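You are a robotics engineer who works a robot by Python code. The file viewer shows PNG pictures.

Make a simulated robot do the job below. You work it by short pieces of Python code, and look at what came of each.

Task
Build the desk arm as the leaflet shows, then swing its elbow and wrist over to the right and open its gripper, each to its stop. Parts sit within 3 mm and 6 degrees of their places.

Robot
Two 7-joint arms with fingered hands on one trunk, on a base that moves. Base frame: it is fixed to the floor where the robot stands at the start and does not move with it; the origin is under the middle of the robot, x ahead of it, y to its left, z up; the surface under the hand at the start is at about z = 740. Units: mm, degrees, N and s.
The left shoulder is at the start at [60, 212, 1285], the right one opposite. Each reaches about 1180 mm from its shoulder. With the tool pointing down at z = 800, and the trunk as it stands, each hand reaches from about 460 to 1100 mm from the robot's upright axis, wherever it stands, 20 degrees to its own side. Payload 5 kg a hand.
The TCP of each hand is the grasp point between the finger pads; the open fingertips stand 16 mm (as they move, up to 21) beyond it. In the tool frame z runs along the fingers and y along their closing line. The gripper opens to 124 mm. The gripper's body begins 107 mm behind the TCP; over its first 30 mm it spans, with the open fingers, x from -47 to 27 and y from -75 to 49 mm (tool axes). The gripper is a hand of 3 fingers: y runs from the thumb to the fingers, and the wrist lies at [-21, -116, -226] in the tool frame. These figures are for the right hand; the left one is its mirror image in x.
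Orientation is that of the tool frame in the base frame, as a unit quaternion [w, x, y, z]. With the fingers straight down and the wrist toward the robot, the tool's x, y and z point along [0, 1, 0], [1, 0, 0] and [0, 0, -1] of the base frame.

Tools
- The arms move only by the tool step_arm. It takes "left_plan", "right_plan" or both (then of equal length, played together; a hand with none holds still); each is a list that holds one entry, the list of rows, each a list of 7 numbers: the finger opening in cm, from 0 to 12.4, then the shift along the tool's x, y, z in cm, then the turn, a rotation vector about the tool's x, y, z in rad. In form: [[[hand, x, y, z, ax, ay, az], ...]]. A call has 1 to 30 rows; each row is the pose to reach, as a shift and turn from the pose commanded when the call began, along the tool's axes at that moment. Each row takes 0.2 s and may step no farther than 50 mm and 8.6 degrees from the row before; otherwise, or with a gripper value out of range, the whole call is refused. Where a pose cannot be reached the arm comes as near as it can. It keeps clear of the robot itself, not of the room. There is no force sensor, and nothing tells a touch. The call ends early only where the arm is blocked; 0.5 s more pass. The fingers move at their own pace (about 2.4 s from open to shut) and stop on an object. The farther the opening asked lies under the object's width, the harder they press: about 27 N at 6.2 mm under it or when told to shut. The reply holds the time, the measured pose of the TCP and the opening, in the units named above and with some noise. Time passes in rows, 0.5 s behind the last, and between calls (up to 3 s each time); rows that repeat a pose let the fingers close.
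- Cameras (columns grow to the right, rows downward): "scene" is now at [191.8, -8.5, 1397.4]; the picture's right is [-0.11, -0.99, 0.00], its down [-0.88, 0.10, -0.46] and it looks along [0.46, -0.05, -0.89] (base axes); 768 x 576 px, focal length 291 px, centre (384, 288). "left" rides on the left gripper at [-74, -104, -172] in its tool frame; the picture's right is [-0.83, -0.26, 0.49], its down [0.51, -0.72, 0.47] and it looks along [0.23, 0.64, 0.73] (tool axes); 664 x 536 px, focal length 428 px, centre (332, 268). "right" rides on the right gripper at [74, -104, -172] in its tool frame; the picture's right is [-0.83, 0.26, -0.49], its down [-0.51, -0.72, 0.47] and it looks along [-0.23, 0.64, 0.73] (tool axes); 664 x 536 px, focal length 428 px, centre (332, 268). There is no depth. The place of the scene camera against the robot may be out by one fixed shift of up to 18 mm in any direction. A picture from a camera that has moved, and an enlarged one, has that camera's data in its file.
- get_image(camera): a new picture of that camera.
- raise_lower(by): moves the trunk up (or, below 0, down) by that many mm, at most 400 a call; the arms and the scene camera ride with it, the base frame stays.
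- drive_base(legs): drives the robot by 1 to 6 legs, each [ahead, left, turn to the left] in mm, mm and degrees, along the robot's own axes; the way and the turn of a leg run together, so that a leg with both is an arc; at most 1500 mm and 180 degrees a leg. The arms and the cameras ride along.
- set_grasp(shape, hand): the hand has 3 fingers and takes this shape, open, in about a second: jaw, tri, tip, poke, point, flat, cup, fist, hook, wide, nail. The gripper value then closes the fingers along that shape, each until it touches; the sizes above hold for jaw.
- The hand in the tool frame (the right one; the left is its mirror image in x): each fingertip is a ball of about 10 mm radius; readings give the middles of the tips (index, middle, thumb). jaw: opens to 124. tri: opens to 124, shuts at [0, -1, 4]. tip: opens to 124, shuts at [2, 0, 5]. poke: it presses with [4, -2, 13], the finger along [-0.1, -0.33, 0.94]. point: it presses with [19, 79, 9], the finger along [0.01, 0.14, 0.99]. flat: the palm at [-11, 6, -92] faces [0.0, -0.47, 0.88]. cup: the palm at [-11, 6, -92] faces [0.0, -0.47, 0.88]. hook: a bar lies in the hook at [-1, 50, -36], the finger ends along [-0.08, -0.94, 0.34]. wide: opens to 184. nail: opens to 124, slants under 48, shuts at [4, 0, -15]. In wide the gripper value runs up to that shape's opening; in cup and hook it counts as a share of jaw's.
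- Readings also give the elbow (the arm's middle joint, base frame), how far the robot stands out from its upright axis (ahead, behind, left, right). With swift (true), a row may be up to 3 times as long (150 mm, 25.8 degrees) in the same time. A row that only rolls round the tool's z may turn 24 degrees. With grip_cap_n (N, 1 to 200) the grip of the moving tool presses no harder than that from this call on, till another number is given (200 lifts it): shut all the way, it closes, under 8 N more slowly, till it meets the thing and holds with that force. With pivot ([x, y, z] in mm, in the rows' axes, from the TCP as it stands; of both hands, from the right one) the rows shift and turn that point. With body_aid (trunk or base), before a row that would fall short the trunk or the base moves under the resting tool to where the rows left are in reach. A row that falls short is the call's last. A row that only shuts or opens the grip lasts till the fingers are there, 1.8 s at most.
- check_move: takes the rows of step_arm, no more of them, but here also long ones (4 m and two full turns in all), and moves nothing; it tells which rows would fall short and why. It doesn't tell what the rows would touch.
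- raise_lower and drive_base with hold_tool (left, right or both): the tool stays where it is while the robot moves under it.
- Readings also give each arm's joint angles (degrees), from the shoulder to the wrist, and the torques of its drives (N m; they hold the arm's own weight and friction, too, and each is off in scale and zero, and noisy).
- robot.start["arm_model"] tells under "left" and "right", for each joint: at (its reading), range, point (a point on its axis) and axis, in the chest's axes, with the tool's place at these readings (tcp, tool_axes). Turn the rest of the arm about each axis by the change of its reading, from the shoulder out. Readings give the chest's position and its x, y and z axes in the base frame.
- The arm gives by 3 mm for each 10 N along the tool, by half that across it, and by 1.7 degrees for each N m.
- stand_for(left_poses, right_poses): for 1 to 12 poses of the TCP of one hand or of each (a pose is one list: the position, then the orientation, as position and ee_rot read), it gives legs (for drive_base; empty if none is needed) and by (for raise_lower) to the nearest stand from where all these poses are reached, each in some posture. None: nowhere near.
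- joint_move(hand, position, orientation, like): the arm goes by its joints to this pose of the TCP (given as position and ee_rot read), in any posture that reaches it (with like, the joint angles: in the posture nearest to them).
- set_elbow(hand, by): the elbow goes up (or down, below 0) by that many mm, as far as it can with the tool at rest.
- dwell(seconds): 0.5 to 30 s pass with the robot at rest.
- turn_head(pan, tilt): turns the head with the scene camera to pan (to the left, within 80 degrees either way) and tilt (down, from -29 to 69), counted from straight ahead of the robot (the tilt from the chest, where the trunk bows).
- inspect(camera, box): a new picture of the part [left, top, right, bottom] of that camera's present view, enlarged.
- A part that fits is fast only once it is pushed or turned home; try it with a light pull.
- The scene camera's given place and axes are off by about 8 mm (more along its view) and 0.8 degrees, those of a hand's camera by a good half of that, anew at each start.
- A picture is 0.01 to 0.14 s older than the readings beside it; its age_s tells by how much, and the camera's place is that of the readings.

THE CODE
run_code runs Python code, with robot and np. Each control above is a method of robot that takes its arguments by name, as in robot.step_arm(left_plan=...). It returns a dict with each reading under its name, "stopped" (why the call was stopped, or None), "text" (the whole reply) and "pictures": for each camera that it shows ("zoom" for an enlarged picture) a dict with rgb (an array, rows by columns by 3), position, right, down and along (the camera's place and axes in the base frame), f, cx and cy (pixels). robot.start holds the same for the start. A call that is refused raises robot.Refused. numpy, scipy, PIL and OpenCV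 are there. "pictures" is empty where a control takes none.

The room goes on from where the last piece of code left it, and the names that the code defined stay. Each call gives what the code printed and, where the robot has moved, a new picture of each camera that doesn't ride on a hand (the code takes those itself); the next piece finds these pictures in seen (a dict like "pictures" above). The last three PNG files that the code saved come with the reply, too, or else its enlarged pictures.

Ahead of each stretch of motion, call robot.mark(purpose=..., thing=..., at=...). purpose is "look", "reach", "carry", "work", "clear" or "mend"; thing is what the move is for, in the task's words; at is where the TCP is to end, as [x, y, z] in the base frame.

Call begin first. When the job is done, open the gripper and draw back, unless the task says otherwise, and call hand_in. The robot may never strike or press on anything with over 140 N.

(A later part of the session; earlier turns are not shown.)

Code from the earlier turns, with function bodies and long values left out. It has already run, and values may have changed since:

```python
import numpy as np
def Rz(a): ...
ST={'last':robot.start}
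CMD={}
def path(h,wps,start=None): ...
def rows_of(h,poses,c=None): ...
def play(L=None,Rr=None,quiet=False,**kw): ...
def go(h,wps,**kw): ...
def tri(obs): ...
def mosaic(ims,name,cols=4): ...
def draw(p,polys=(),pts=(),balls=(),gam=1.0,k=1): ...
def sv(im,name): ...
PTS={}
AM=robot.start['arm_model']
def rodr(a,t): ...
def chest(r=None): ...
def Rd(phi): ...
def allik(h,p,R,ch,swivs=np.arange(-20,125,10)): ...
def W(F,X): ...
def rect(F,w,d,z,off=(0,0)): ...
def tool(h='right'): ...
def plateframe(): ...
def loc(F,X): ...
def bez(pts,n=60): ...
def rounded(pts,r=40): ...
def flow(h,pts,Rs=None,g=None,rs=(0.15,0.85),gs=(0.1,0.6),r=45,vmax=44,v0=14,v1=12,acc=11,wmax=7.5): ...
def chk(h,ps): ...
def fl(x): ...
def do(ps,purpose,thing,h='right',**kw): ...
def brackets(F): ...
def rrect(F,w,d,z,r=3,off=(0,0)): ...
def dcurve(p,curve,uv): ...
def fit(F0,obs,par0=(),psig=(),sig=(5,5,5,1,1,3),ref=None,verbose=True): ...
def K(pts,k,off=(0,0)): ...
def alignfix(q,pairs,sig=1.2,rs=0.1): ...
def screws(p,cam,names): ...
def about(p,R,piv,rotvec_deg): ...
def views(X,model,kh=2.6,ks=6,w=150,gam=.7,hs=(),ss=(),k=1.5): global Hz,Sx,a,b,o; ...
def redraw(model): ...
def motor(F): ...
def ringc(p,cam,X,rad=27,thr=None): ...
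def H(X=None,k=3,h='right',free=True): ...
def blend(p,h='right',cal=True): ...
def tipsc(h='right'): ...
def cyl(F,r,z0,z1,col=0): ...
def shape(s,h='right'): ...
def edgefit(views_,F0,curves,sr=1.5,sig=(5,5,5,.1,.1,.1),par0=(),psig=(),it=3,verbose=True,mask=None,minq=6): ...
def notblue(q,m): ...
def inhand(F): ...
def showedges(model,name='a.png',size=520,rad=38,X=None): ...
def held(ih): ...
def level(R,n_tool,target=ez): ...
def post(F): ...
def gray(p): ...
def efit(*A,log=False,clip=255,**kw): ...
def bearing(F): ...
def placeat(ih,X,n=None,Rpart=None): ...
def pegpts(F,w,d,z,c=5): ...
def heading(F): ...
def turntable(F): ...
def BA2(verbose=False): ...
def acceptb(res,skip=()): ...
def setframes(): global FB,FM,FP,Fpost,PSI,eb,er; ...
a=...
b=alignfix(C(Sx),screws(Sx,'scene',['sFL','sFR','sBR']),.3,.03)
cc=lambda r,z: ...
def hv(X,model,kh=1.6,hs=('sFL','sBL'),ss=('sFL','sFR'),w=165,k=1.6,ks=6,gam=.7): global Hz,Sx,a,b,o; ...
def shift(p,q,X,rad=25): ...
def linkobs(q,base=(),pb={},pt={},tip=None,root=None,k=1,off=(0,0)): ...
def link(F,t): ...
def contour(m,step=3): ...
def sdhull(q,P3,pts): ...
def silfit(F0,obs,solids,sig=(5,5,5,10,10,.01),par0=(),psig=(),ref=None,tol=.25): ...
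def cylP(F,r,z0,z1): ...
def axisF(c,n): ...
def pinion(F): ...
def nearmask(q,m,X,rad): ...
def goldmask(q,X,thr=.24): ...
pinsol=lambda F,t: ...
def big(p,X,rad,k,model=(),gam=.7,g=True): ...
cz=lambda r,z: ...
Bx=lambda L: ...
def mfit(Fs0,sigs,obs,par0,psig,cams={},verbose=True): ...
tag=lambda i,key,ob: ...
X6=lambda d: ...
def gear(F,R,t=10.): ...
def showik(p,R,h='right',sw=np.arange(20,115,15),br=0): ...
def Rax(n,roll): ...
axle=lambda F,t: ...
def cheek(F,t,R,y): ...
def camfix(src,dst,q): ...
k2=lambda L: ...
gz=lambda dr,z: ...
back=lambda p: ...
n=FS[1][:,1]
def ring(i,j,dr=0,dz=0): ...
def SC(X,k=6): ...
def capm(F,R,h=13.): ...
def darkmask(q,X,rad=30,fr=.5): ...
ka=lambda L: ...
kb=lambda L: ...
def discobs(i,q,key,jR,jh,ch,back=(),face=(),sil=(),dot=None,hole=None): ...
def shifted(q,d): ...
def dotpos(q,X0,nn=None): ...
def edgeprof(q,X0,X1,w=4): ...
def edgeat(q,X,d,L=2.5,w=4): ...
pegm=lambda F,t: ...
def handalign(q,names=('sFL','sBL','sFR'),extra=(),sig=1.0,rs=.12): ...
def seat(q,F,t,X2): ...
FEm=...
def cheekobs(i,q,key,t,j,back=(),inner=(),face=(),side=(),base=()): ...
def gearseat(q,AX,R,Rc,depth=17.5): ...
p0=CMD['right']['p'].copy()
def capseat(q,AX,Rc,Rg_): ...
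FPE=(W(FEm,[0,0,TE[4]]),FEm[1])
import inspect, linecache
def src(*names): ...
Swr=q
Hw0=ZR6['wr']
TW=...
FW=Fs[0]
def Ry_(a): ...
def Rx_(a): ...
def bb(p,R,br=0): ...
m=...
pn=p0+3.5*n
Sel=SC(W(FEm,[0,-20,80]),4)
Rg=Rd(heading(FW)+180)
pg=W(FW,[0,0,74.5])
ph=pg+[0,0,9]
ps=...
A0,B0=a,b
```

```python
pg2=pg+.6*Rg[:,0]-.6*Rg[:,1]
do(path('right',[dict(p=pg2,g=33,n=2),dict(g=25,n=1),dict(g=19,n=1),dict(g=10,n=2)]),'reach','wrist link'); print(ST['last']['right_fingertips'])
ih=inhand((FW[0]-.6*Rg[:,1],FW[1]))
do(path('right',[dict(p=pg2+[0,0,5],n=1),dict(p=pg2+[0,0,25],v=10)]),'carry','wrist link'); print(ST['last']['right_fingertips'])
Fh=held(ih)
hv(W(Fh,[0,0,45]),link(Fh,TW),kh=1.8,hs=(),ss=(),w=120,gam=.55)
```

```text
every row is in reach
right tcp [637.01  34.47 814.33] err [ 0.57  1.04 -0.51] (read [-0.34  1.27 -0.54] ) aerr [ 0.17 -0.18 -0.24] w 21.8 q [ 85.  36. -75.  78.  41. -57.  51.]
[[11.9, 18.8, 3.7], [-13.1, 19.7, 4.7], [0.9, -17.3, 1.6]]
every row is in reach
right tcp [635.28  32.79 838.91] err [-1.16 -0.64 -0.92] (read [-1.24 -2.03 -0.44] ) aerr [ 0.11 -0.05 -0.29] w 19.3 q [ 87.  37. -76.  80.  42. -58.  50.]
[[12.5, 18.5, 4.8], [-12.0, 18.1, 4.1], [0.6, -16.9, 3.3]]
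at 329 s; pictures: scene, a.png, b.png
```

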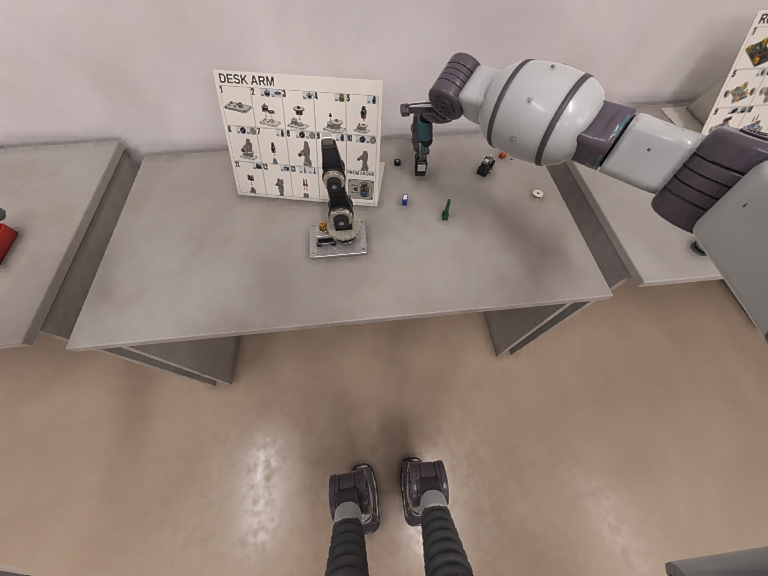

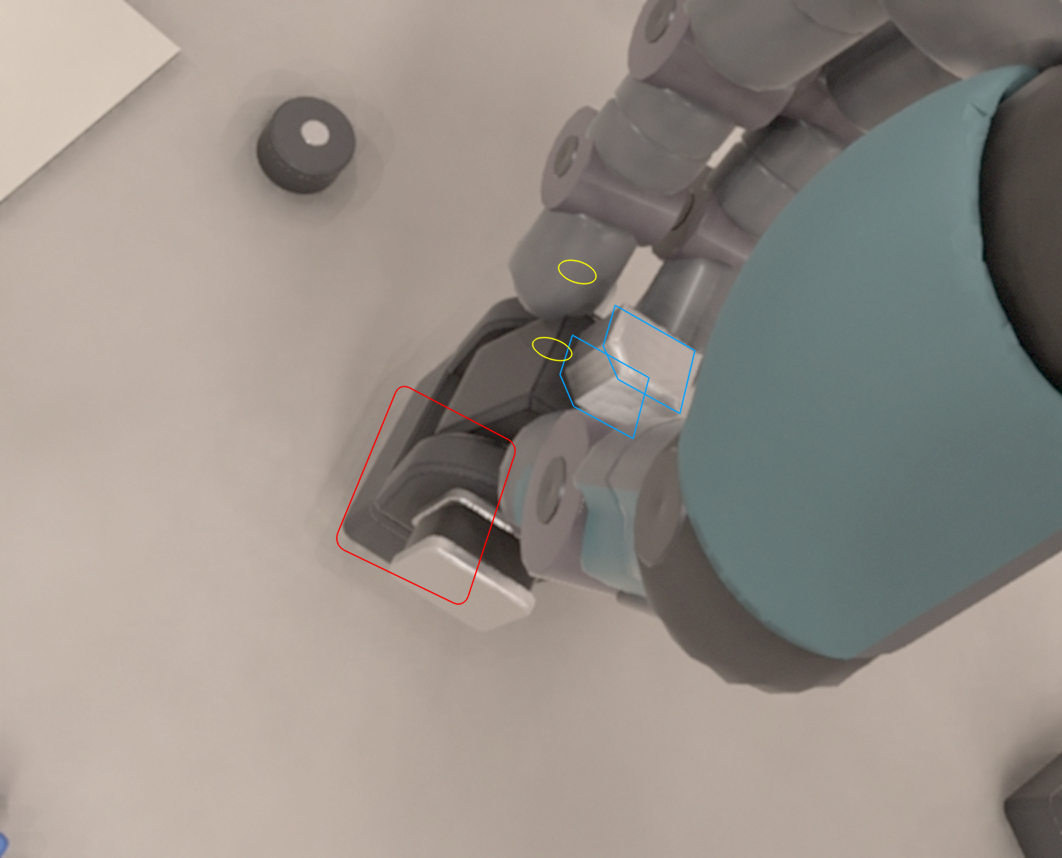

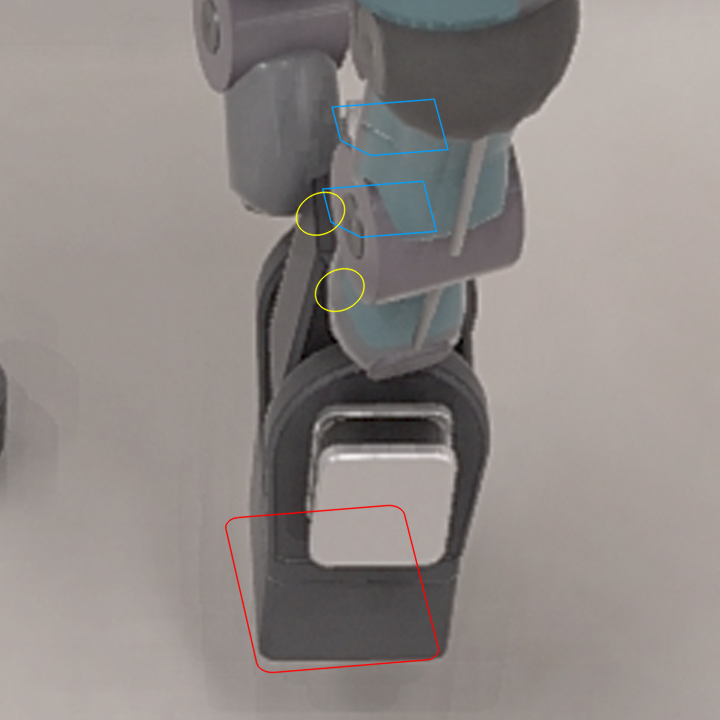

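```python
A=big(a,W(Fh,[0,5,45]),125,4); B=big(b,W(Fh,[0,5,38]),100,5)
sv(draw(A,[],gam=.5),'a.png'); sv(draw(B,[],gam=.5),'b.png')
A00=big(A0,W(FW,[0,5,45]),125,4); sv(draw(A00,[],gam=.5),'c.png')
```

```text
at 329 s; pictures: a.png, b.png, c.png
```

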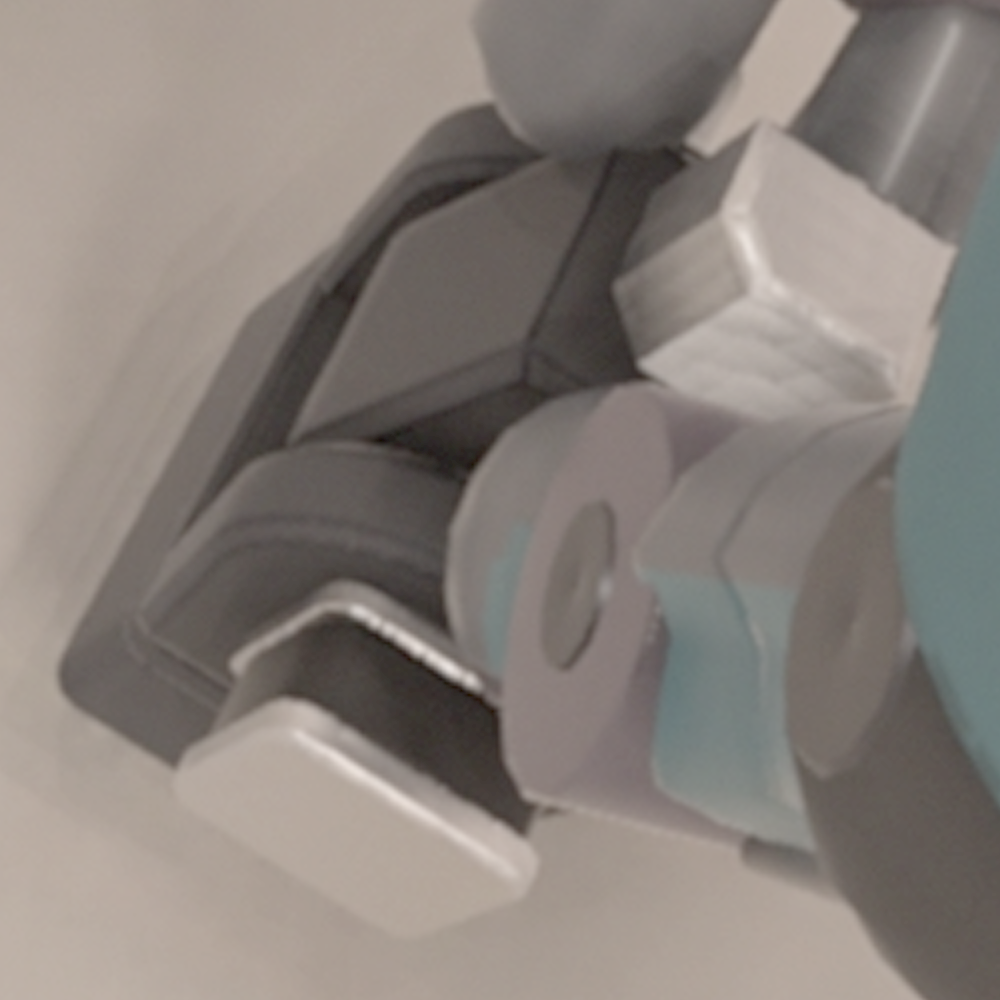

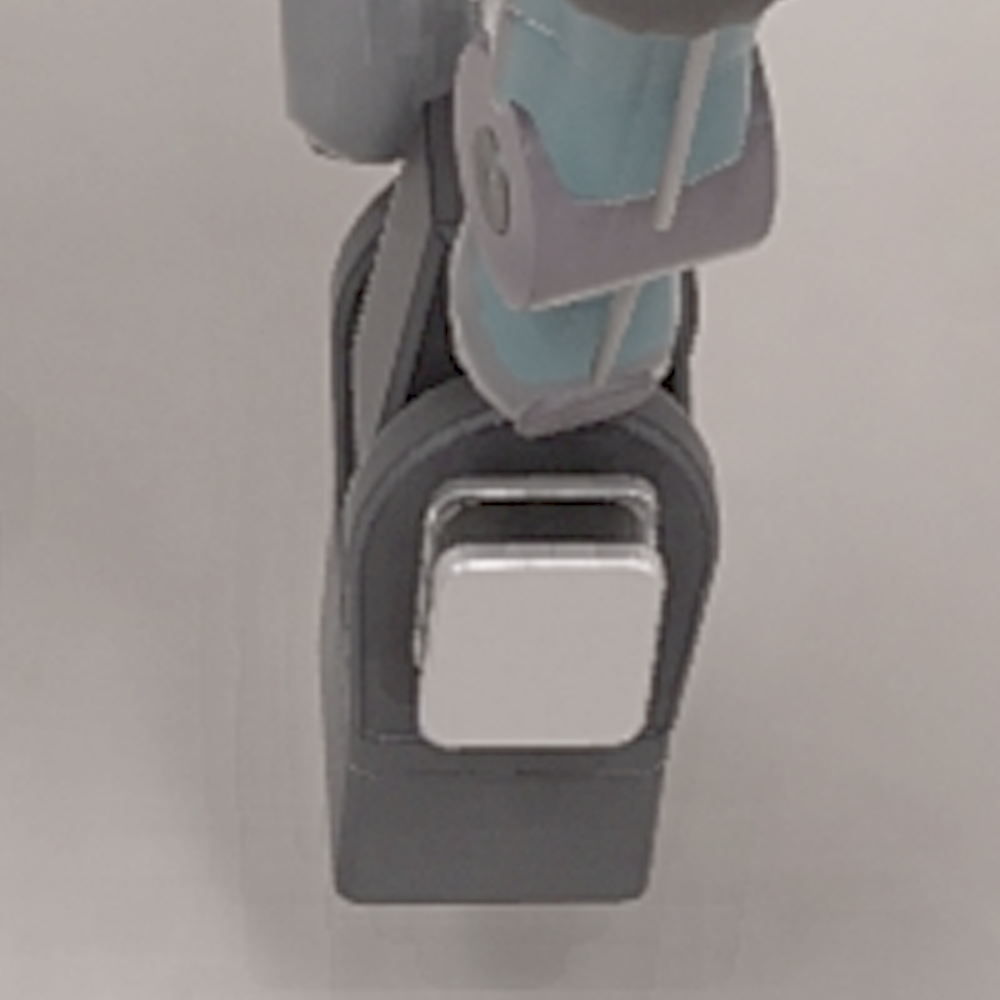

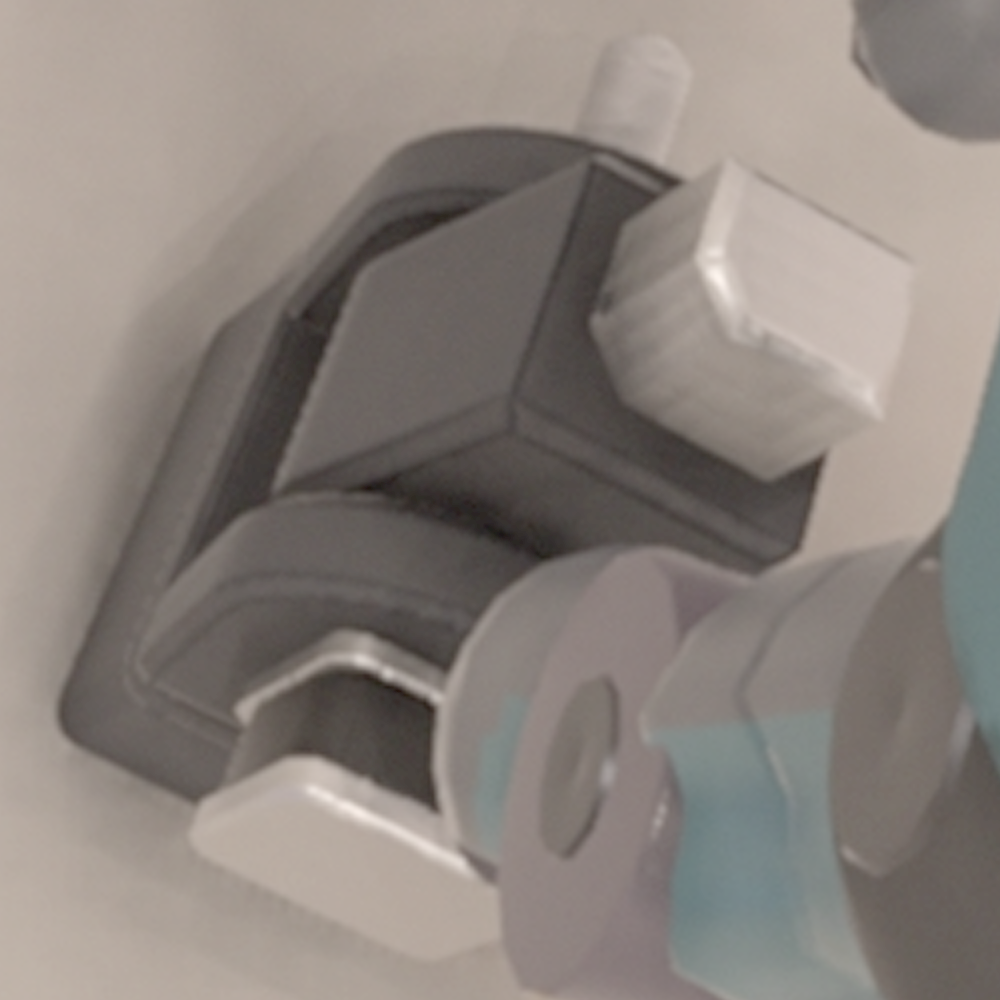

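```python
def mplate(F,t,dy=0):
    G=(W(F,[0,t[9]+dy,t[10]]),np.stack([F[1][:,0],F[1][:,2],-F[1][:,1]],1)); return rrect(G,2*t[11],2*t[11],0,3.2)
def mobs(q,pts,k=1): return [(q,lambda F,t:mplate(F,t,-.6),K(pts,k,(0,0)))]
ow0=tag(0,'h',linkobs(Hw0,base=[(301,605),(320,770),(337,903),(360,922),(500,922),(615,923)],pb={1:(645,266),3:(722,392),4:(848,408)},pt={1:(716,154),0:(893,184),4:(923,298),3:(790,280),2:(731,234)},tip=(556,202),k=2)+mobs(Hw0,[(518,885),(535,904),(630,906),(725,905),(780,855),(820,803)],2))
ow0+=tag(0,'s',linkobs(Swr,base=[(703,740),(760,740),(810,737),(687,685),(680,650)],pb={4:(817,464)},pt={1:(747,383),0:(815,380),4:(823,411),3:(773,416),2:(753,407)},k=2)+mobs(Swr,[(737,668),(780,681),(826,668),(831,620)],2))
ow0+=tag(0,'h0',linkobs(A00,base=[(215,340),(140,520),(62,700),(68,738),(130,770),(190,798)],pb={2:(592,320),3:(622,398),4:(770,480)},pt={1:(722,163),0:(912,268),4:(882,418),3:(738,335),2:(700,260)},tip=(645,62))+mobs(A00,[(195,845),(290,902),(390,950),(440,957),(485,946)]))
ow1=tag(1,'h1',linkobs(A,base=[(245,325),(160,480),(62,660),(68,697),(120,730),(175,765)],pb={2:(615,292),3:(642,368)},pt={1:(755,125),0:(950,245),4:(895,392),3:(752,295),2:(722,213)})+mobs(A,[(180,795),(280,870),(375,928),(430,935),(500,907),(535,878)]))
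ow1+=tag(1,'s1',linkobs(B,base=[(340,893),(400,903),(500,903),(600,903),(645,897),(330,800),(322,700)])+mobs(B,[(420,700),(470,748),(600,748),(650,700),(662,600)]))
T0=np.r_[TW[:9],33.5,42,12]
(FW0,Fq),TW=mfit([FW,Fh],[(3,3,.2,.05,.05,3),(3,3,3,4,4,8)],ow0+ow1,T0,[3]*12,cams=dict(h=.8,s=.3,h0=.8,h1=.8,s1=.3))
ih=inhand(Fq); print(ih)
sv(draw(A,link(Fq,TW)+[(mplate(Fq,TW),4)],gam=.5),'a.png'); sv(draw(B,link(Fq,TW)+[(mplate(Fq,TW),4)],gam=.5),'b.png')
c=CMD['right']
p1,R1=placeat(ih,FPE[0]+[0,0,15.7+7],Rpart=FPE[1]); print(p1,R1)
Rm=Rd(100)
ps=flow('right',[np.r_[c['p'][:2],900],[520,10,1075],[420,120,1150],np.r_[p1[:2],1150],p1],Rs=[Rm,R1],rs=(.1,.9),r=50,v0=10,v1=7,vmax=40,acc=9,wmax=7.5)
for p,R,g in ps[::2]: print(np.round(p),'wrist',np.round(p+R@[-21,-116,-226]),'cam',np.round(p+R@[74,-104,-172]),'base',np.round(p+R@ih[0]))
chk('right',ps)
```

```text
pose 0 [637.17  32.99 740.43] head -167.34 axis [ 0.02  0.01 57.3 ] sd [0.37 0.54 0.22 0.05 0.05 0.25]
pose 1 [639.3   30.54 764.79] head -172.77 axis [-0.6   0.72 57.29] sd [0.41 0.88 0.86 0.25 0.18 0.34]
par [30.87 37.91 42.45 38.11 72.07 15.83 11.62 87.58  3.99 32.41 41.3  10.99] sd [0.34 0.52 0.74 0.48 0.35 0.13 0.16 0.32 0.1  0.23 0.32 0.11]
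cams {'h': array([ 0.09,  0.52, -0.89]), 's': array([-0.11, -0.15, -0.1 ]), 'h0': array([ 0.91,  0.67, -0.01]), 'h1': array([ 0.19, -0.24,  0.67]), 's1': array([-0.05,  0.05, -0.06])}
res [-0.03 -0.    0.    0.12 -0.05  0.01  0.11  0.25 -0.75 -0.19 -0.32 -0.09 -0.07 -0.1   0.1   0.22  0.03  0.34 -0.12 -0.01  0.15 -0.35 -0.04  0.16 -0.09  0.07
  0.01 -0.13  0.13  0.33 -0.67 -0.09  0.16  0.16  0.06 -0.62  0.02  0.36  0.23 -0.29 -0.24 -0.26  0.23 -0.1  -0.18  0.09 -0.49 -0.49  0.13 -0.03  0.61  0.02
 -0.37 -0.27  0.09  0.13  0.02  0.15  0.34  0.32  0.32 -0.15 -0.09  0.49 -0.29  0.69  0.11 -0.21  0.29 -0.67  0.34 -0.34 -0.25  0.27 -0.06  0.42 -0.36 -0.32
  0.13 -0.18  0.05  0.09  0.21 -0.04 -0.15 -0.08  0.03 -0.71  0.01 -0.35  0.4  -0.37 -0.08  0.5   0.2   0.27 -0.19  0.09 -0.12 -0.06  0.32 -0.49 -0.46 -0.02
  0.06 -0.97 -0.19 -0.23 -0.03  0.17  0.67 -0.02 -0.01 -0.21  0.16 -0.11  0.    0.17]
(array([-3.47,  2.12, 75.04]), array([[ 0.99,  0.1 ,  0.01],
       [ 0.1 , -0.99, -0.01],
       [ 0.01,  0.01, -1.  ]]))
[ 382.67  211.28 1130.12] [[ 0.33 -0.95  0.01]
 [-0.95 -0.33 -0.01]
 [ 0.01 -0.01 -1.  ]]
[636.  33. 854.] wrist [ 528.  -14. 1080.] cam [ 518.   82. 1026.] base [639.  31. 779.]
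[632.  33. 900.] wrist [ 526.  -20. 1126.] cam [ 512.   75. 1072.] base [635.  30. 825.]
[616.  29. 930.] wrist [ 527.  -48. 1156.] cam [ 489.   40. 1102.] base [620.  28. 855.]
[598.  26. 958.] wrist [ 531.  -71. 1184.] cam [ 472.    4. 1130.] base [602.  25. 883.]
[579.  22. 986.] wrist [ 539.  -89. 1212.] cam [ 463.  -31. 1158.] base [583.  22. 911.]
[ 560.   18. 1014.] wrist [ 549.  -99. 1240.] cam [ 461.  -62. 1186.] base [564.  19. 939.]
[ 541.   15. 1043.] wrist [ 560. -102. 1269.] cam [ 465.  -88. 1215.] base [545.  17. 968.]
[ 521.   19. 1069.] wrist [ 568.  -89. 1295.] cam [ 473.  -99. 1241.] base [523.  22. 994.]
[ 499.   34. 1090.] wrist [ 572.  -58. 1317.] cam [ 483.  -92. 1263.] base [ 501.   37. 1015.]
[ 478.   56. 1106.] wrist [ 572.  -14. 1333.] cam [ 494.  -70. 1279.] base [ 479.   59. 1031.]
[ 458.   78. 1122.] wrist [ 566.   35. 1348.] cam [ 505.  -39. 1295.] base [ 458.   82. 1047.]
[ 438.  102. 1136.] wrist [ 554.   87. 1363.] cam [ 513.    0. 1309.] base [ 437.  105. 1061.]
[ 420.  129. 1146.] wrist [ 535.  145. 1372.] cam [ 518.   50. 1319.] base [ 418.  131. 1071.]
[ 404.  159. 1150.] wrist [ 512.  204. 1376.] cam [ 519.  108. 1323.] base [ 402.  161. 1075.]
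[ 388.  198. 1150.] wrist [ 489.  258. 1376.] cam [ 509.  164. 1324.] base [ 386.  200. 1075.]
[ 383.  211. 1130.] wrist [ 483.  271. 1356.] cam [ 503.  177. 1304.] base [ 380.  213. 1055.]
right hand would fall short: row 27, 28, 29, 30 (row 27: joint 3, 7 at its end (1 is at the shoulder); short by 3.0 mm and 44.0 degrees; another posture of the arm reaches the last pose; with body_aid the robot looks for a place from which the rows are in reach)
right fingertips at the last pose, as now bent (base frame): [[370.0, 193.0, 1126.0], [362.0, 217.0, 1126.0], [399.0, 216.0, 1127.0]]
at 329 s; pictures: scene, a.png, b.png
```

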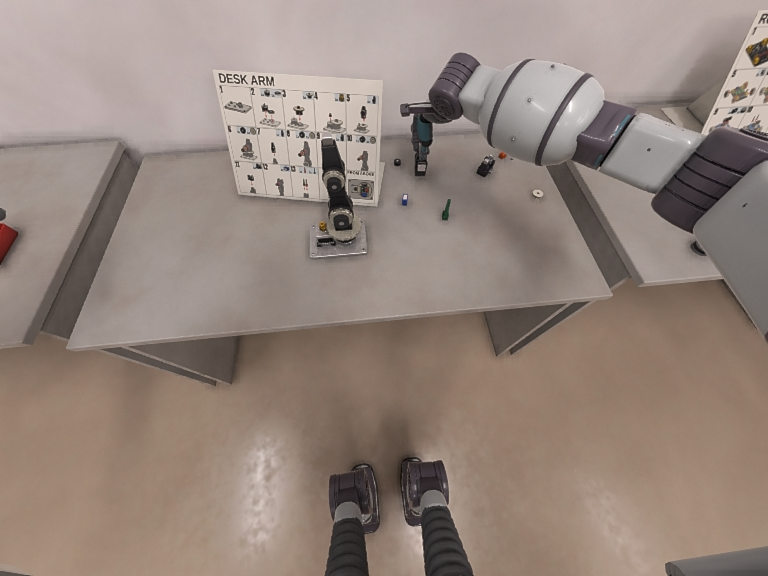

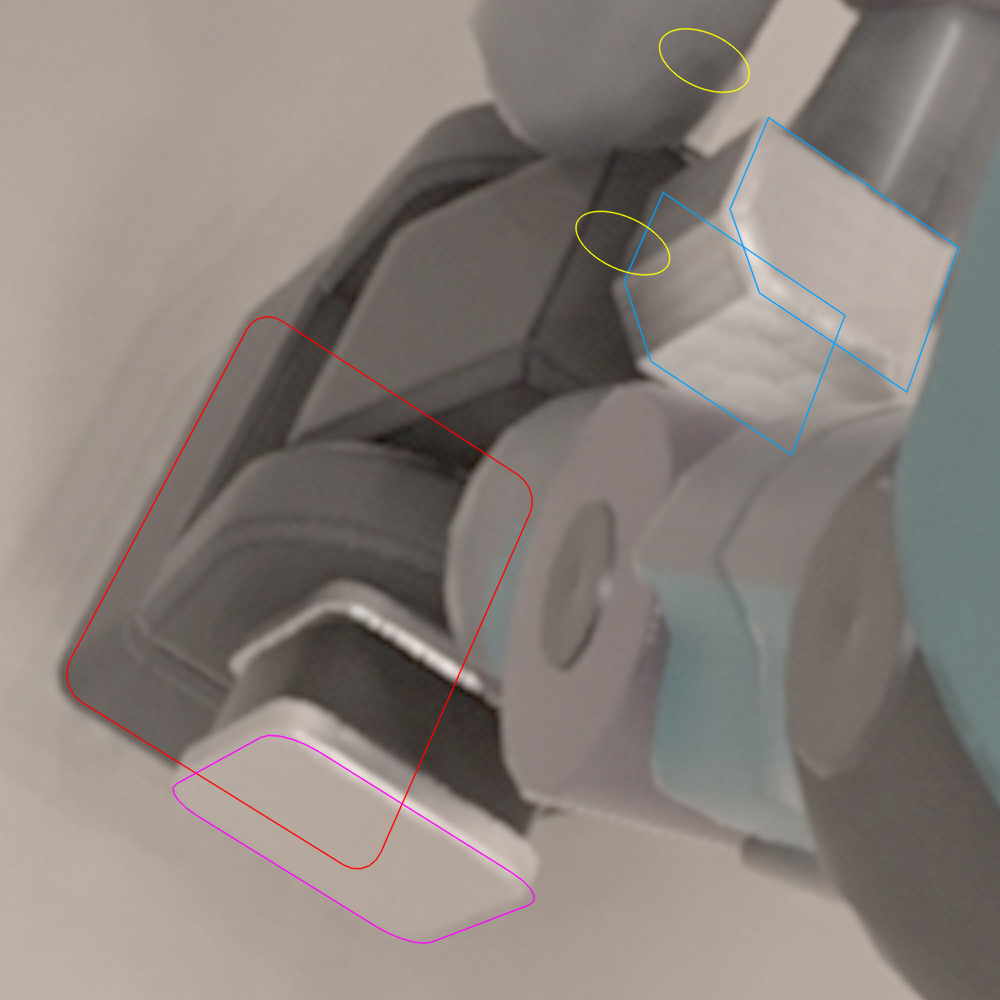

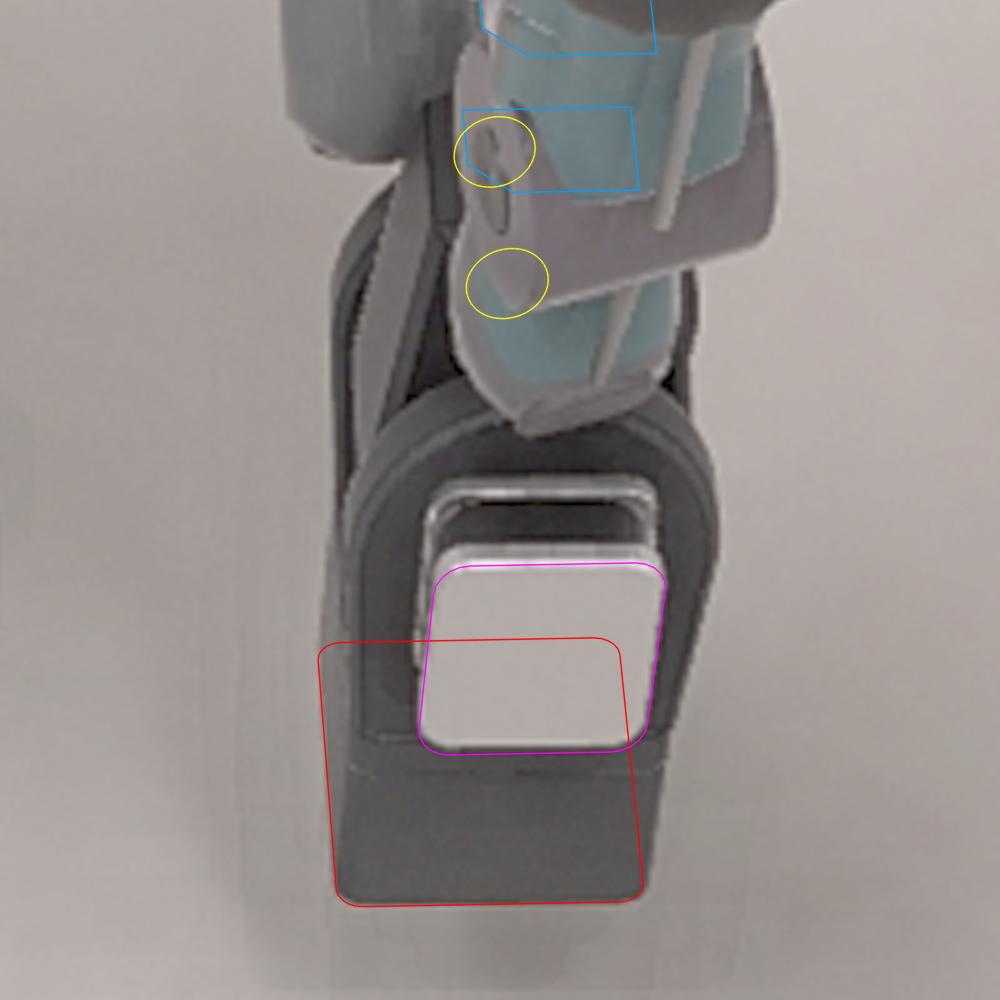

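```python
ch=chest()
for i,(p,R,g) in enumerate(ps):
    if i%2==0:
        s=[o for o in allik('right',p,R,ch,[60,80,100,120]) if o[1][5]<0]
        print(i,np.round(p),' | '.join('%d %s'%(o[0],np.round(o[1]).astype(int).tolist()) for o in s))
print(len(ps))
```

```text
0 [636.  33. 854.] 60 [75, 32, -54, 80, 34, -67, 39] | 80 [89, 37, -77, 80, 44, -59, 51] | 100 [105, 37, -103, 80, 52, -49, 62] | 120 [118, 32, -126, 80, 59, -38, 73]
2 [632.  33. 900.] 60 [78, 34, -53, 83, 38, -70, 36] | 80 [92, 39, -77, 83, 48, -60, 48] | 100 [108, 39, -103, 83, 56, -50, 58] | 120 [-57, 146, 53, 83, 64, -38, 68] | 120 [123, 34, -127, 83, 64, -38, 68]
4 [616.  29. 930.] 60 [78, 36, -51, 86, 49, -68, 20] | 80 [93, 42, -76, 86, 58, -56, 30] | 100 [111, 42, -103, 86, 67, -44, 38] | 120 [-54, 143, 52, 86, 76, -30, 45] | 120 [126, 37, -128, 86, 76, -30, 45]
6 [598.  26. 958.] 60 [79, 39, -50, 87, 60, -68, 3] | 80 [95, 45, -75, 87, 71, -55, 10] | 100 [113, 45, -103, 87, 82, -41, 15] | 120 [-51, 141, 51, 87, 96, -27, 15] | 120 [129, 39, -129, 87, 96, -27, 15]
8 [579.  22. 986.] 60 [81, 40, -49, 86, 72, -70, -13] | 80 [97, 46, -75, 86, 84, -56, -10] | 100 [-64, 134, 76, 86, 99, -42, -10] | 100 [116, 46, -104, 86, 99, -42, -10] | 120 [-48, 140, 50, 86, 120, -29, -18] | 120 [132, 40, -130, 86, 120, -29, -18]
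10 [ 560.   18. 1014.] 60 [84, 40, -49, 85, 82, -75, -28] | 80 [99, 46, -75, 85, 97, -61, -28] | 100 [-62, 134, 76, 85, 114, -47, -32] | 100 [118, 46, -104, 85, 114, -47, -32] | 120 [-46, 139, 50, 85, 137, -36, -44] | 120 [134, 41, -130, 85, 137, -36, -44]
12 [ 541.   15. 1043.] 60 [87, 40, -49, 83, 91, -81, -41] | 80 [102, 46, -75, 83, 106, -68, -43] | 100 [-60, 134, 76, 83, 124, -55, -50] | 100 [120, 46, -104, 83, 124, -55, -50] | 120 [-44, 140, 50, 83, 147, -46, -63] | 120 [136, 40, -130, 83, 147, -46, -63]
14 [ 521.   19. 1069.] 60 [90, 38, -51, 81, 98, -89, -53] | 80 [105, 44, -76, 81, 113, -76, -56] | 100 [-58, 136, 76, 81, 131, -64, -64] | 100 [122, 44, -104, 81, 131, -64, -64] | 120 [-43, 142, 51, 81, 152, -56, -76] | 120 [137, 38, -129, 81, 152, -56, -76]
16 [ 499.   34. 1090.] 60 [93, 36, -52, 79, 103, -96, -62] | 80 [107, 41, -77, 79, 118, -84, -67] | 100 [-57, 139, 77, 79, 135, -73, -75] | 100 [123, 41, -103, 79, 135, -73, -75] | 120 [-43, 145, 52, 79, 154, -65, -86] | 120 [137, 35, -128, 79, 154, -65, -86]
18 [ 478.   56. 1106.] 60 [96, 32, -54, 77, 106, -103, -71] | 80 [109, 37, -78, 77, 121, -91, -76] | 100 [-56, 143, 77, 77, 137, -81, -84] | 100 [124, 37, -103, 77, 137, -81, -84] | 120 [137, 32, -126, 77, 154, -74, -95]
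20 [ 458.   78. 1122.] 60 [98, 28, -55, 75, 108, -110, -79] | 80 [110, 32, -78, 75, 122, -99, -85] | 100 [124, 32, -102, 75, 137, -89, -93] | 120 [137, 28, -124, 75, 154, -82, -104]
22 [ 438.  102. 1136.] 60 [100, 23, -57, 74, 110, -118, -88] | 80 [112, 28, -78, 74, 123, -106, -93] | 100 [125, 28, -100, 74, 137, -97, -102] | 120 [137, 24, -122, 74, 152, -90, -112]
24 [ 420.  129. 1146.] 60 [101, 18, -58, 73, 109, -124, -96] | 80 [112, 23, -78, 73, 122, -113, -102] | 100 [125, 23, -99, 73, 136, -104, -110] | 120 [136, 19, -120, 73, 150, -96, -120]
26 [ 404.  159. 1150.] 60 [102, 13, -59, 71, 107, -131, -106] | 80 [113, 17, -78, 71, 120, -120, -112] | 100 [124, 18, -98, 71, 133, -110, -120] | 120 [135, 14, -118, 71, 146, -102, -129]
28 [ 388.  198. 1150.] 60 [103, 8, -60, 69, 105, -133, -111] | 80 [113, 12, -78, 69, 118, -122, -116] | 100 [124, 12, -97, 69, 131, -113, -124] | 120 [135, 9, -116, 69, 144, -105, -133]
30 [ 383.  211. 1130.] 60 [101, 7, -60, 69, 104, -132, -111] | 80 [112, 11, -79, 69, 117, -121, -116] | 100 [123, 11, -98, 69, 130, -111, -124] | 120 [133, 8, -116, 69, 144, -103, -133]
31
at 329 s; pictures: none, as the robot has not moved
```

```python
c=CMD['right']; res={}
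routes={'A':[np.r_[c['p'][:2],900],[520,10,1075],[420,120,1150],np.r_[p1[:2],1150],p1],
 'B':[np.r_[c['p'][:2],900],[520,60,1100],[430,160,1150],np.r_[p1[:2],1150],p1],
 'C':[np.r_[c['p'][:2],900],[480,40,1100],np.r_[p1[:2],1155],p1]}
for k,pts in routes.items():
    for rs in ((.1,.9),(.3,.92),(.45,.93),(.08,.6)):
        q=flow('right',pts,Rs=[Rm,R1],rs=rs,r=50,v0=10,v1=7,vmax=42,acc=10,wmax=8.2)
        print(k,rs,len(q),end=' '); res[k,rs]=q
        qq=q if len(q)<=30 else [q[int(i)] for i in np.linspace(0,len(q)-1,30).round()]
        t=robot.check_move(right_plan=[rows_of('right',qq)])['text']; print(t.split('\n')[0][:170])
```

```text
A (0.1, 0.9) 28 right hand would fall short: row 25, 26, 27, 28 (row 25: joint 3, 7 at its end (1 is at the shoulder); short by 3.0 mm and 44.0 degrees; another posture of the arm reache
A (0.3, 0.92) 31 right hand would fall short: row 27, 28, 29, 30 (row 27: joint 3, 7 at its end (1 is at the shoulder); short by 3.0 mm and 47.0 degrees; another posture of the arm reache
A (0.45, 0.93) 32 right hand would fall short: row 28, 29, 30 (row 28: joint 3, 7 at its end (1 is at the shoulder); short by 3.0 mm and 43.0 degrees; another posture of the arm reaches th
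A (0.08, 0.6) 32 right hand would fall short: row 23, 24, 25, 26, 27, 28, 29, 30 (row 23: joint 3, 7 at its end (1 is at the shoulder); short by 4.0 mm and 37.0 degrees; another posture o
B (0.1, 0.9) 28 right hand would fall short: row 25, 26, 27, 28 (row 25: joint 3, 7 at its end (1 is at the shoulder); short by 3.0 mm and 44.0 degrees; another posture of the arm reache
B (0.3, 0.92) 30 right hand would fall short: row 27, 28, 29, 30 (row 27: joint 3, 7 at its end (1 is at the shoulder); short by 2.0 mm and 48.0 degrees; another posture of the arm reache
B (0.45, 0.93) 32 right hand would fall short: row 28, 29, 30 (row 28: joint 3, 7 at its end (1 is at the shoulder); short by 3.0 mm and 43.0 degrees; another posture of the arm reaches th
B (0.08, 0.6) 32 right hand would fall short: row 23, 24, 25, 26, 27, 28, 29, 30 (row 23: joint 3, 7 at its end (1 is at the shoulder); short by 4.0 mm and 36.0 degrees; another posture o
C (0.1, 0.9) 28 right hand would fall short: row 25, 26, 27, 28 (row 25: joint 3, 7 at its end (1 is at the shoulder); short by 3.0 mm and 45.0 degrees; another posture of the arm reache
C (0.3, 0.92) 31 right hand would fall short: row 27, 28, 29, 30 (row 27: joint 3, 7 at its end (1 is at the shoulder); short by 3.0 mm and 48.0 degrees; another posture of the arm reache
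C (0.45, 0.93) 32 right hand would fall short: row 28, 29, 30 (row 28: joint 3, 7 at its end (1 is at the shoulder); short by 3.0 mm and 43.0 degrees; another posture of the arm reaches th
C (0.08, 0.6) 32 right hand would fall short: row 23, 24, 25, 26, 27, 28, 29, 30 (row 23: joint 3, 7 at its end (1 is at the shoulder); short by 3.0 mm and 40.0 degrees; another posture o
at 329 s; pictures: scene
```

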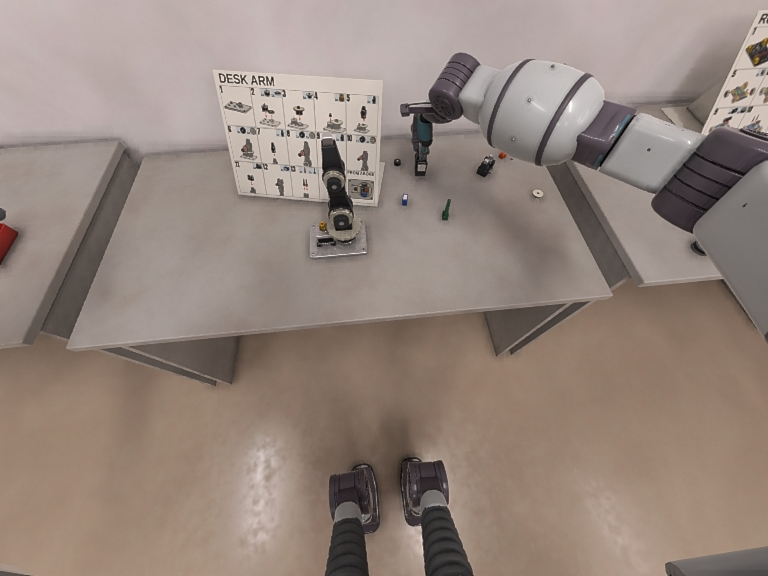

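```python
q=res['A',(.1,.9)]
r=robot.check_move(right_plan=[rows_of('right',q)]); print({k:v for k,v in r.items() if k!='pictures'})
for i in range(20,28): print(i+1,np.round(q[i][0]),round(np.degrees(np.arctan2(q[i][1][1,1],q[i][1][0,1]))%360))
ch=chest()
for o in allik('right',p1,R1,ch,np.arange(60,200,15)): print(o[0],np.round(o[1]),round(o[2]),np.round(o[3]))
```

```text
{'stopped': None, 'text': 'right hand would fall short: row 25, 26, 27, 28 (row 25: joint 3, 7 at its end (1 is at the shoulder); short by 3.0 mm and 44.0 degrees; another posture of the arm reaches the last pose; with body_aid the robot looks for a place from which the rows are in reach)\nright fingertips at the last pose, as now bent (base frame): [[370.0, 193.0, 1126.0], [362.0, 217.0, 1126.0], [399.0, 216.0, 1127.0]]', 'right hand would fall short': 'row 25, 26, 27, 28 (row 25: joint 3, 7 at its end (1 is at the shoulder); short by 3.0 mm and 44.0 degrees; another posture of the arm reaches the last pose; with body_aid the robot looks for a place from which the rows are in reach)', 'right fingertips at the last pose, as now bent (base frame)': [[370.0, 193.0, 1126.0], [362.0, 217.0, 1126.0], [399.0, 216.0, 1127.0]]}
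21 [ 435.  106. 1138.] 164
22 [ 424.  121. 1144.] 172
23 [ 415.  137. 1148.] 180
24 [ 407.  154. 1150.] 189
25 [ 399.  171. 1150.] 197
26 [ 389.  195. 1150.] 199
27 [ 383.  211. 1142.] 199
28 [ 383.  211. 1130.] 199
60 [101.   7. -60.  69. -76. 132.  69.] -17 [ 294. -101. 1208.]
60 [ 101.    7.  -60.   69.  104. -132. -111.] -17 [ 294. -101. 1208.]
75 [109.  10. -74.  69. -66. 123.  65.] -8 [ 303. -123. 1263.]
75 [ 109.   10.  -74.   69.  114. -123. -115.] -8 [ 303. -123. 1263.]
90 [117.  12. -88.  69. -56. 116.  60.] -1 [ 303. -132. 1323.]
90 [ 117.   12.  -88.   69.  124. -116. -120.] -1 [ 303. -132. 1323.]
105 [ 125.   11. -102.   69.  -46.  109.   54.] 6 [ 295. -128. 1382.]
105 [ 125.   11. -102.   69.  134. -109. -126.] 6 [ 295. -128. 1382.]
120 [ 133.    8. -116.   69.  -36.  103.   47.] 12 [ 278. -112. 1437.]
120 [ 133.    8. -116.   69.  144. -103. -133.] 12 [ 278. -112. 1437.]
135 [ 140.    4. -130.   69.  -25.   99.   40.] 16 [ 254.  -85. 1484.]
135 [ 140.    4. -130.   69.  155.  -99. -140.] 9 [ 254.  -85. 1484.]
150 [ 146.   -2. -142.   69.  -14.   96.   31.] 5 [ 224.  -48. 1521.]
150 [ 146.   -2. -142.   69.  166.  -96. -149.] -2 [ 224.  -48. 1521.]
at 329 s; pictures: scene
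```

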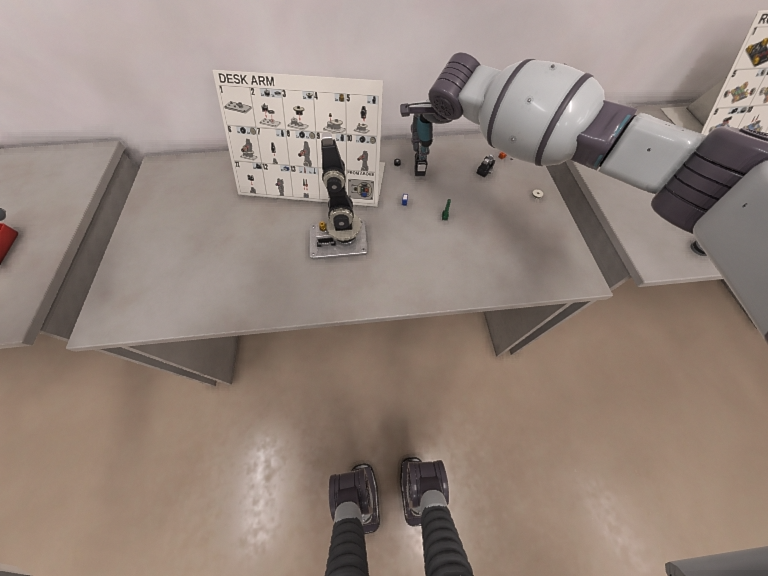

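```python
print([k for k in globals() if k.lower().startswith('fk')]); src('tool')
def FKq(q,h='right'):
    m=AM[h]; Q=np.eye(3); t=np.zeros(3); pts=[]
    for i in range(7):
        pts.append(Q@m['P'][i]+t)
        Ri=rodr(m['A'][i],np.radians(q[i]-m['q0'][i])); t=t+Q@(m['P'][i]-Ri@m['P'][i]); Q=Q@Ri
    return ch[0]+ch[1]@(Q@np.array(m['tcp'])+t),ch[1]@Q@m['T'],[ch[0]+ch[1]@p for p in pts]
q0=np.array(ST['last']['right_joint angles']); print(FKq(q0)[0],c['p'])
pH=p1+[0,0,35]; qH=[o for o in allik('right',pH,R1,ch,[124]) if o[1][5]<0][0][1]; print(qH)
for pS,RS in [(c['p'],c['R']),(np.array([600,25,980.]),Rd(50)),(np.array([520,20,1080.]),Rd(110))]:
    qS=[o for o in allik('right',pS,RS,ch,[80]) if o[1][5]<0][0][1]; print('from',pS,np.round(qS))
    for t in np.linspace(0,1,11):
        p,R,P=FKq(qS+(qH-qS)*t); print('  ',np.round(p),'base',np.round(p+R@ih[0]),'tilt',round(np.degrees(np.arccos(-R[2,2]))),'cam',np.round(p+R@[74,-104,-172]),'elbow',np.round(P[3]))
```

```text
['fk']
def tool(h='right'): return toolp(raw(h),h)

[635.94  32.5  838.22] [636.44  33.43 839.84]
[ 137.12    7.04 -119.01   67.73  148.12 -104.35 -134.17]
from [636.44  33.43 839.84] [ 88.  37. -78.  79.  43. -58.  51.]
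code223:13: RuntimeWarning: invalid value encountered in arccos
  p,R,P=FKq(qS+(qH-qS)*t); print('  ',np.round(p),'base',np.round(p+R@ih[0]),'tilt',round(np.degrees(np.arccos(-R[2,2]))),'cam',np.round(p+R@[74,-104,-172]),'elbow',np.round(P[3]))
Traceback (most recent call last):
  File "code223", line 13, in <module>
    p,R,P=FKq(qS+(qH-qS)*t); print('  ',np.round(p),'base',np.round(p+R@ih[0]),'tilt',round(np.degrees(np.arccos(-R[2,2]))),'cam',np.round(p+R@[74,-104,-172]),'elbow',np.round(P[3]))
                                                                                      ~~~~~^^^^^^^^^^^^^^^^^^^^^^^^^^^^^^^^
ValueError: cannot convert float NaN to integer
at 329 s; pictures: none, as the robot has not moved
```

```python
for pS,RS in [(c['p'],c['R']),(np.array([600,25,980.]),Rd(50)),(np.array([520,20,1080.]),Rd(110))]:
    qS=[o for o in allik('right',pS,RS,ch,[80]) if o[1][5]<0][0][1]; print('from',pS,np.round(qS))
    for t in np.linspace(0,1,11):
        p,R,P=FKq(qS+(qH-qS)*t); print('  ',np.round(p),'base',np.round(p+R@ih[0]),'tilt',round(np.degrees(np.arccos(min(1,-R[2,2])))),'cam',np.round(p+R@[74,-104,-172]),'elbow',np.round(P[3]))
```

```text
from [636.44  33.43 839.84] [ 88.  37. -78.  79.  43. -58.  51.]
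   [636.  33. 840.] base [639.  31. 765.] tilt 0 cam [ 518.   82. 1012.] elbow [ 247. -351. 1125.]
   [607.  59. 852.] base [605.  44. 779.] tilt 11 cam [ 493.  104. 1028.] elbow [ 266. -324. 1150.]
   [578.  79. 873.] base [575.  54. 803.] tilt 20 cam [ 468.  116. 1053.] elbow [ 281. -297. 1178.]
   [551.  96. 900.] base [551.  62. 833.] tilt 27 cam [ 448.  119. 1087.] elbow [ 293. -271. 1210.]
   [526. 110. 932.] base [532.  72. 868.] tilt 32 cam [ 438.  117. 1127.] elbow [ 302. -245. 1243.]
   [505. 123. 968.] base [517.  85. 904.] tilt 34 cam [ 437.  114. 1171.] elbow [ 306. -220. 1279.]
   [ 484.  137. 1005.] base [501. 103. 940.] tilt 33 cam [ 446.  114. 1214.] elbow [ 306. -196. 1316.]
   [ 463.  153. 1043.] base [482. 126. 975.] tilt 29 cam [ 462.  120. 1255.] elbow [ 303. -172. 1354.]
   [ 440.  171. 1082.] base [ 456.  153. 1011.] tilt 22 cam [ 480.  132. 1289.] elbow [ 295. -149. 1392.]
   [ 413.  190. 1122.] base [ 422.  182. 1048.] tilt 12 cam [ 495.  151. 1317.] elbow [ 282. -128. 1430.]
   [ 383.  211. 1165.] base [ 380.  213. 1090.] tilt 1 cam [ 504.  177. 1339.] elbow [ 266. -107. 1466.]
from [600.  25. 980.] [ 97.  45. -75.  85.  77. -55.   3.]
   [600.  25. 980.] base [604.  24. 905.] tilt 0 cam [ 476.   -7. 1152.] elbow [ 243. -404. 1194.]
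   [574.  55. 981.] base [578.  47. 906.] tilt 6 cam [ 463.   12. 1159.] elbow [ 261. -374. 1212.]
   [549.  80. 988.] base [554.  67. 914.] tilt 11 cam [ 453.   27. 1172.] elbow [ 277. -344. 1234.]
   [525. 102. 999.] base [533.  85. 927.] tilt 15 cam [ 449.   39. 1189.] elbow [ 289. -313. 1258.]
   [ 503.  121. 1015.] base [515. 103. 943.] tilt 18 cam [ 450.   50. 1210.] elbow [ 297. -282. 1285.]
   [ 483.  138. 1034.] base [497. 121. 962.] tilt 19 cam [ 457.   63. 1233.] elbow [ 302. -252. 1313.]
   [ 463.  153. 1056.] base [478. 139. 983.] tilt 18 cam [ 467.   79. 1256.] elbow [ 303. -221. 1343.]
   [ 444.  168. 1080.] base [ 458.  158. 1007.] tilt 16 cam [ 478.   98. 1279.] elbow [ 299. -192. 1374.]
   [ 425.  183. 1106.] base [ 436.  176. 1032.] tilt 12 cam [ 490.  122. 1301.] elbow [ 292. -163. 1405.]
   [ 405.  197. 1134.] base [ 410.  195. 1059.] tilt 7 cam [ 499.  148. 1321.] elbow [ 281. -134. 1436.]
   [ 383.  211. 1165.] base [ 380.  213. 1090.] tilt 1 cam [ 504.  177. 1339.] elbow [ 266. -107. 1466.]
from [ 520.   20. 1080.] [106.  42. -77.  78. 116. -80. -62.]
   [ 520.   20. 1080.] base [ 523.   23. 1005.] tilt 0 cam [ 486. -103. 1252.] elbow [ 261. -385. 1251.]
   [ 505.   51. 1084.] base [ 508.   54. 1009.] tilt 1 cam [ 490.  -75. 1257.] elbow [ 274. -357. 1267.]
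   [ 489.   79. 1089.] base [ 493.   82. 1014.] tilt 2 cam [ 493.  -46. 1263.] elbow [ 285. -329. 1286.]
   [ 474.  105. 1095.] base [ 478.  108. 1020.] tilt 3 cam [ 497.  -17. 1270.] elbow [ 292. -300. 1306.]
   [ 459.  127. 1102.] base [ 463.  130. 1027.] tilt 4 cam [ 500.   12. 1278.] elbow [ 297. -272. 1327.]
   [ 444.  147. 1110.] base [ 449.  150. 1035.] tilt 4 cam [ 503.   41. 1287.] elbow [ 299. -243. 1350.]
   [ 430.  164. 1119.] base [ 434.  168. 1044.] tilt 4 cam [ 505.   69. 1297.] elbow [ 298. -215. 1373.]
   [ 417.  178. 1129.] base [ 420.  182. 1054.] tilt 3 cam [ 506.   98. 1306.] elbow [ 295. -187. 1397.]
   [ 405.  191. 1140.] base [ 406.  195. 1065.] tilt 3 cam [ 506.  125. 1317.] elbow [ 288. -160. 1420.]
   [ 394.  202. 1152.] base [ 393.  205. 1077.] tilt 2 cam [ 506.  152. 1327.] elbow [ 278. -133. 1444.]
   [ 383.  211. 1165.] base [ 380.  213. 1090.] tilt 1 cam [ 504.  177. 1339.] elbow [ 266. -107. 1466.]
at 329 s; pictures: none, as the robot has not moved
```

```python
ps=flow('right',[np.r_[c['p'][:2],900],[505,40,1135]],Rs=[Rd(112)],rs=(.1,1),r=60,v0=10,v1=20,vmax=42,acc=10,wmax=8)
print(len(ps))
if chk('right',ps):
    robot.mark(purpose='carry',thing='wrist link',at=fl(p1))
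    play(Rr=ps); print(ST['last']['right_fingertips'],ST['last']['right_elbow'])
    pH=p1+[0,0,30]; qH=[o for o in allik('right',pH,R1,chest(),[124]) if o[1][5]<0][0][1]
    qS=np.array(ST['last']['right_joint angles']); ch=chest()
    for t in np.linspace(0,1,6):
        p,R,P=FKq(qS+(qH-qS)*t); print('  ',np.round(p),'base',np.round(p+R@ih[0]),'tilt',round(np.degrees(np.arccos(min(1,-R[2,2])))))
    q=flow('right',[[420,130,1152],np.r_[p1[:2],1155],p1],Rs=[R1],rs=(.01,.85),r=30,v0=14,v1=7,vmax=42,acc=10,wmax=8); chk('right',q)
```

```text
15
every row is in reach
right tcp [ 504.     41.9  1136.43] err [-1.    1.9   1.43] (read [-0.3 -0.8  1.5] ) aerr [0.11 0.01 0.06] w 18.4 q [103.  39. -64.  79. 110. -89. -57.]
[[12.5, 18.5, 4.8], [-12.0, 18.1, 4.1], [0.6, -16.9, 3.3]] [266.4, -361.6, 1233.8]
   [ 504.   41. 1136.] base [ 507.   44. 1061.] tilt 0
   [ 471.  102. 1133.] base [ 475.  106. 1058.] tilt 2
   [ 439.  149. 1133.] base [ 444.  153. 1058.] tilt 4
   [ 413.  181. 1136.] base [ 416.  185. 1061.] tilt 4
   [ 394.  201. 1144.] base [ 395.  204. 1069.] tilt 2
   [ 383.  211. 1160.] base [ 380.  213. 1085.] tilt 1
every row is in reach
at 333 s; pictures: scene
```

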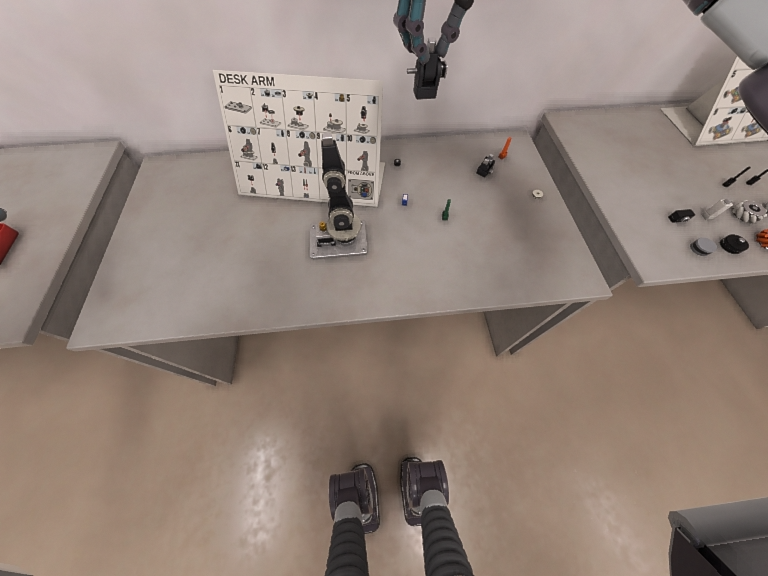

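```python
for d in (0,4,8):
    Rt=Rz(d)@R1
    q2=flow('right',[[420,130,1152],np.r_[p1[:2],1155],p1-[0,0,40]],Rs=[Rt],rs=(.01,.75),r=30,v0=14,v1=7,vmax=42,acc=10,wmax=8); print(d,len(q2),end=' '); chk('right',q2)
Fh=held(ih); Sside=SC(W(Fh,[0,0,45]),5)
Z7={k:SC(X) for k,X in dict(grip=[688,-175,770],orange=[768,-236,770],green=[490,-53,770],gS=PTS['gS'],blue=PTS['blue'],capS=PTS['capS'],peg=FPE[0]).items()}
sv(draw(Sside,link(Fh,TW)+[(mplate(Fh,TW),4)],gam=.6,k=1.7),'a.png')
mosaic([draw(big(Z7[k],X,100,3),gam=.6) for k,X in dict(grip=[688,-175,770],orange=[768,-236,770],green=[490,-53,770]).items()],'b.png')
```

```text
0 15 every row is in reach
4 15 every row is in reach
8 16 every row is in reach
at 333 s; pictures: scene, a.png, b.png
```

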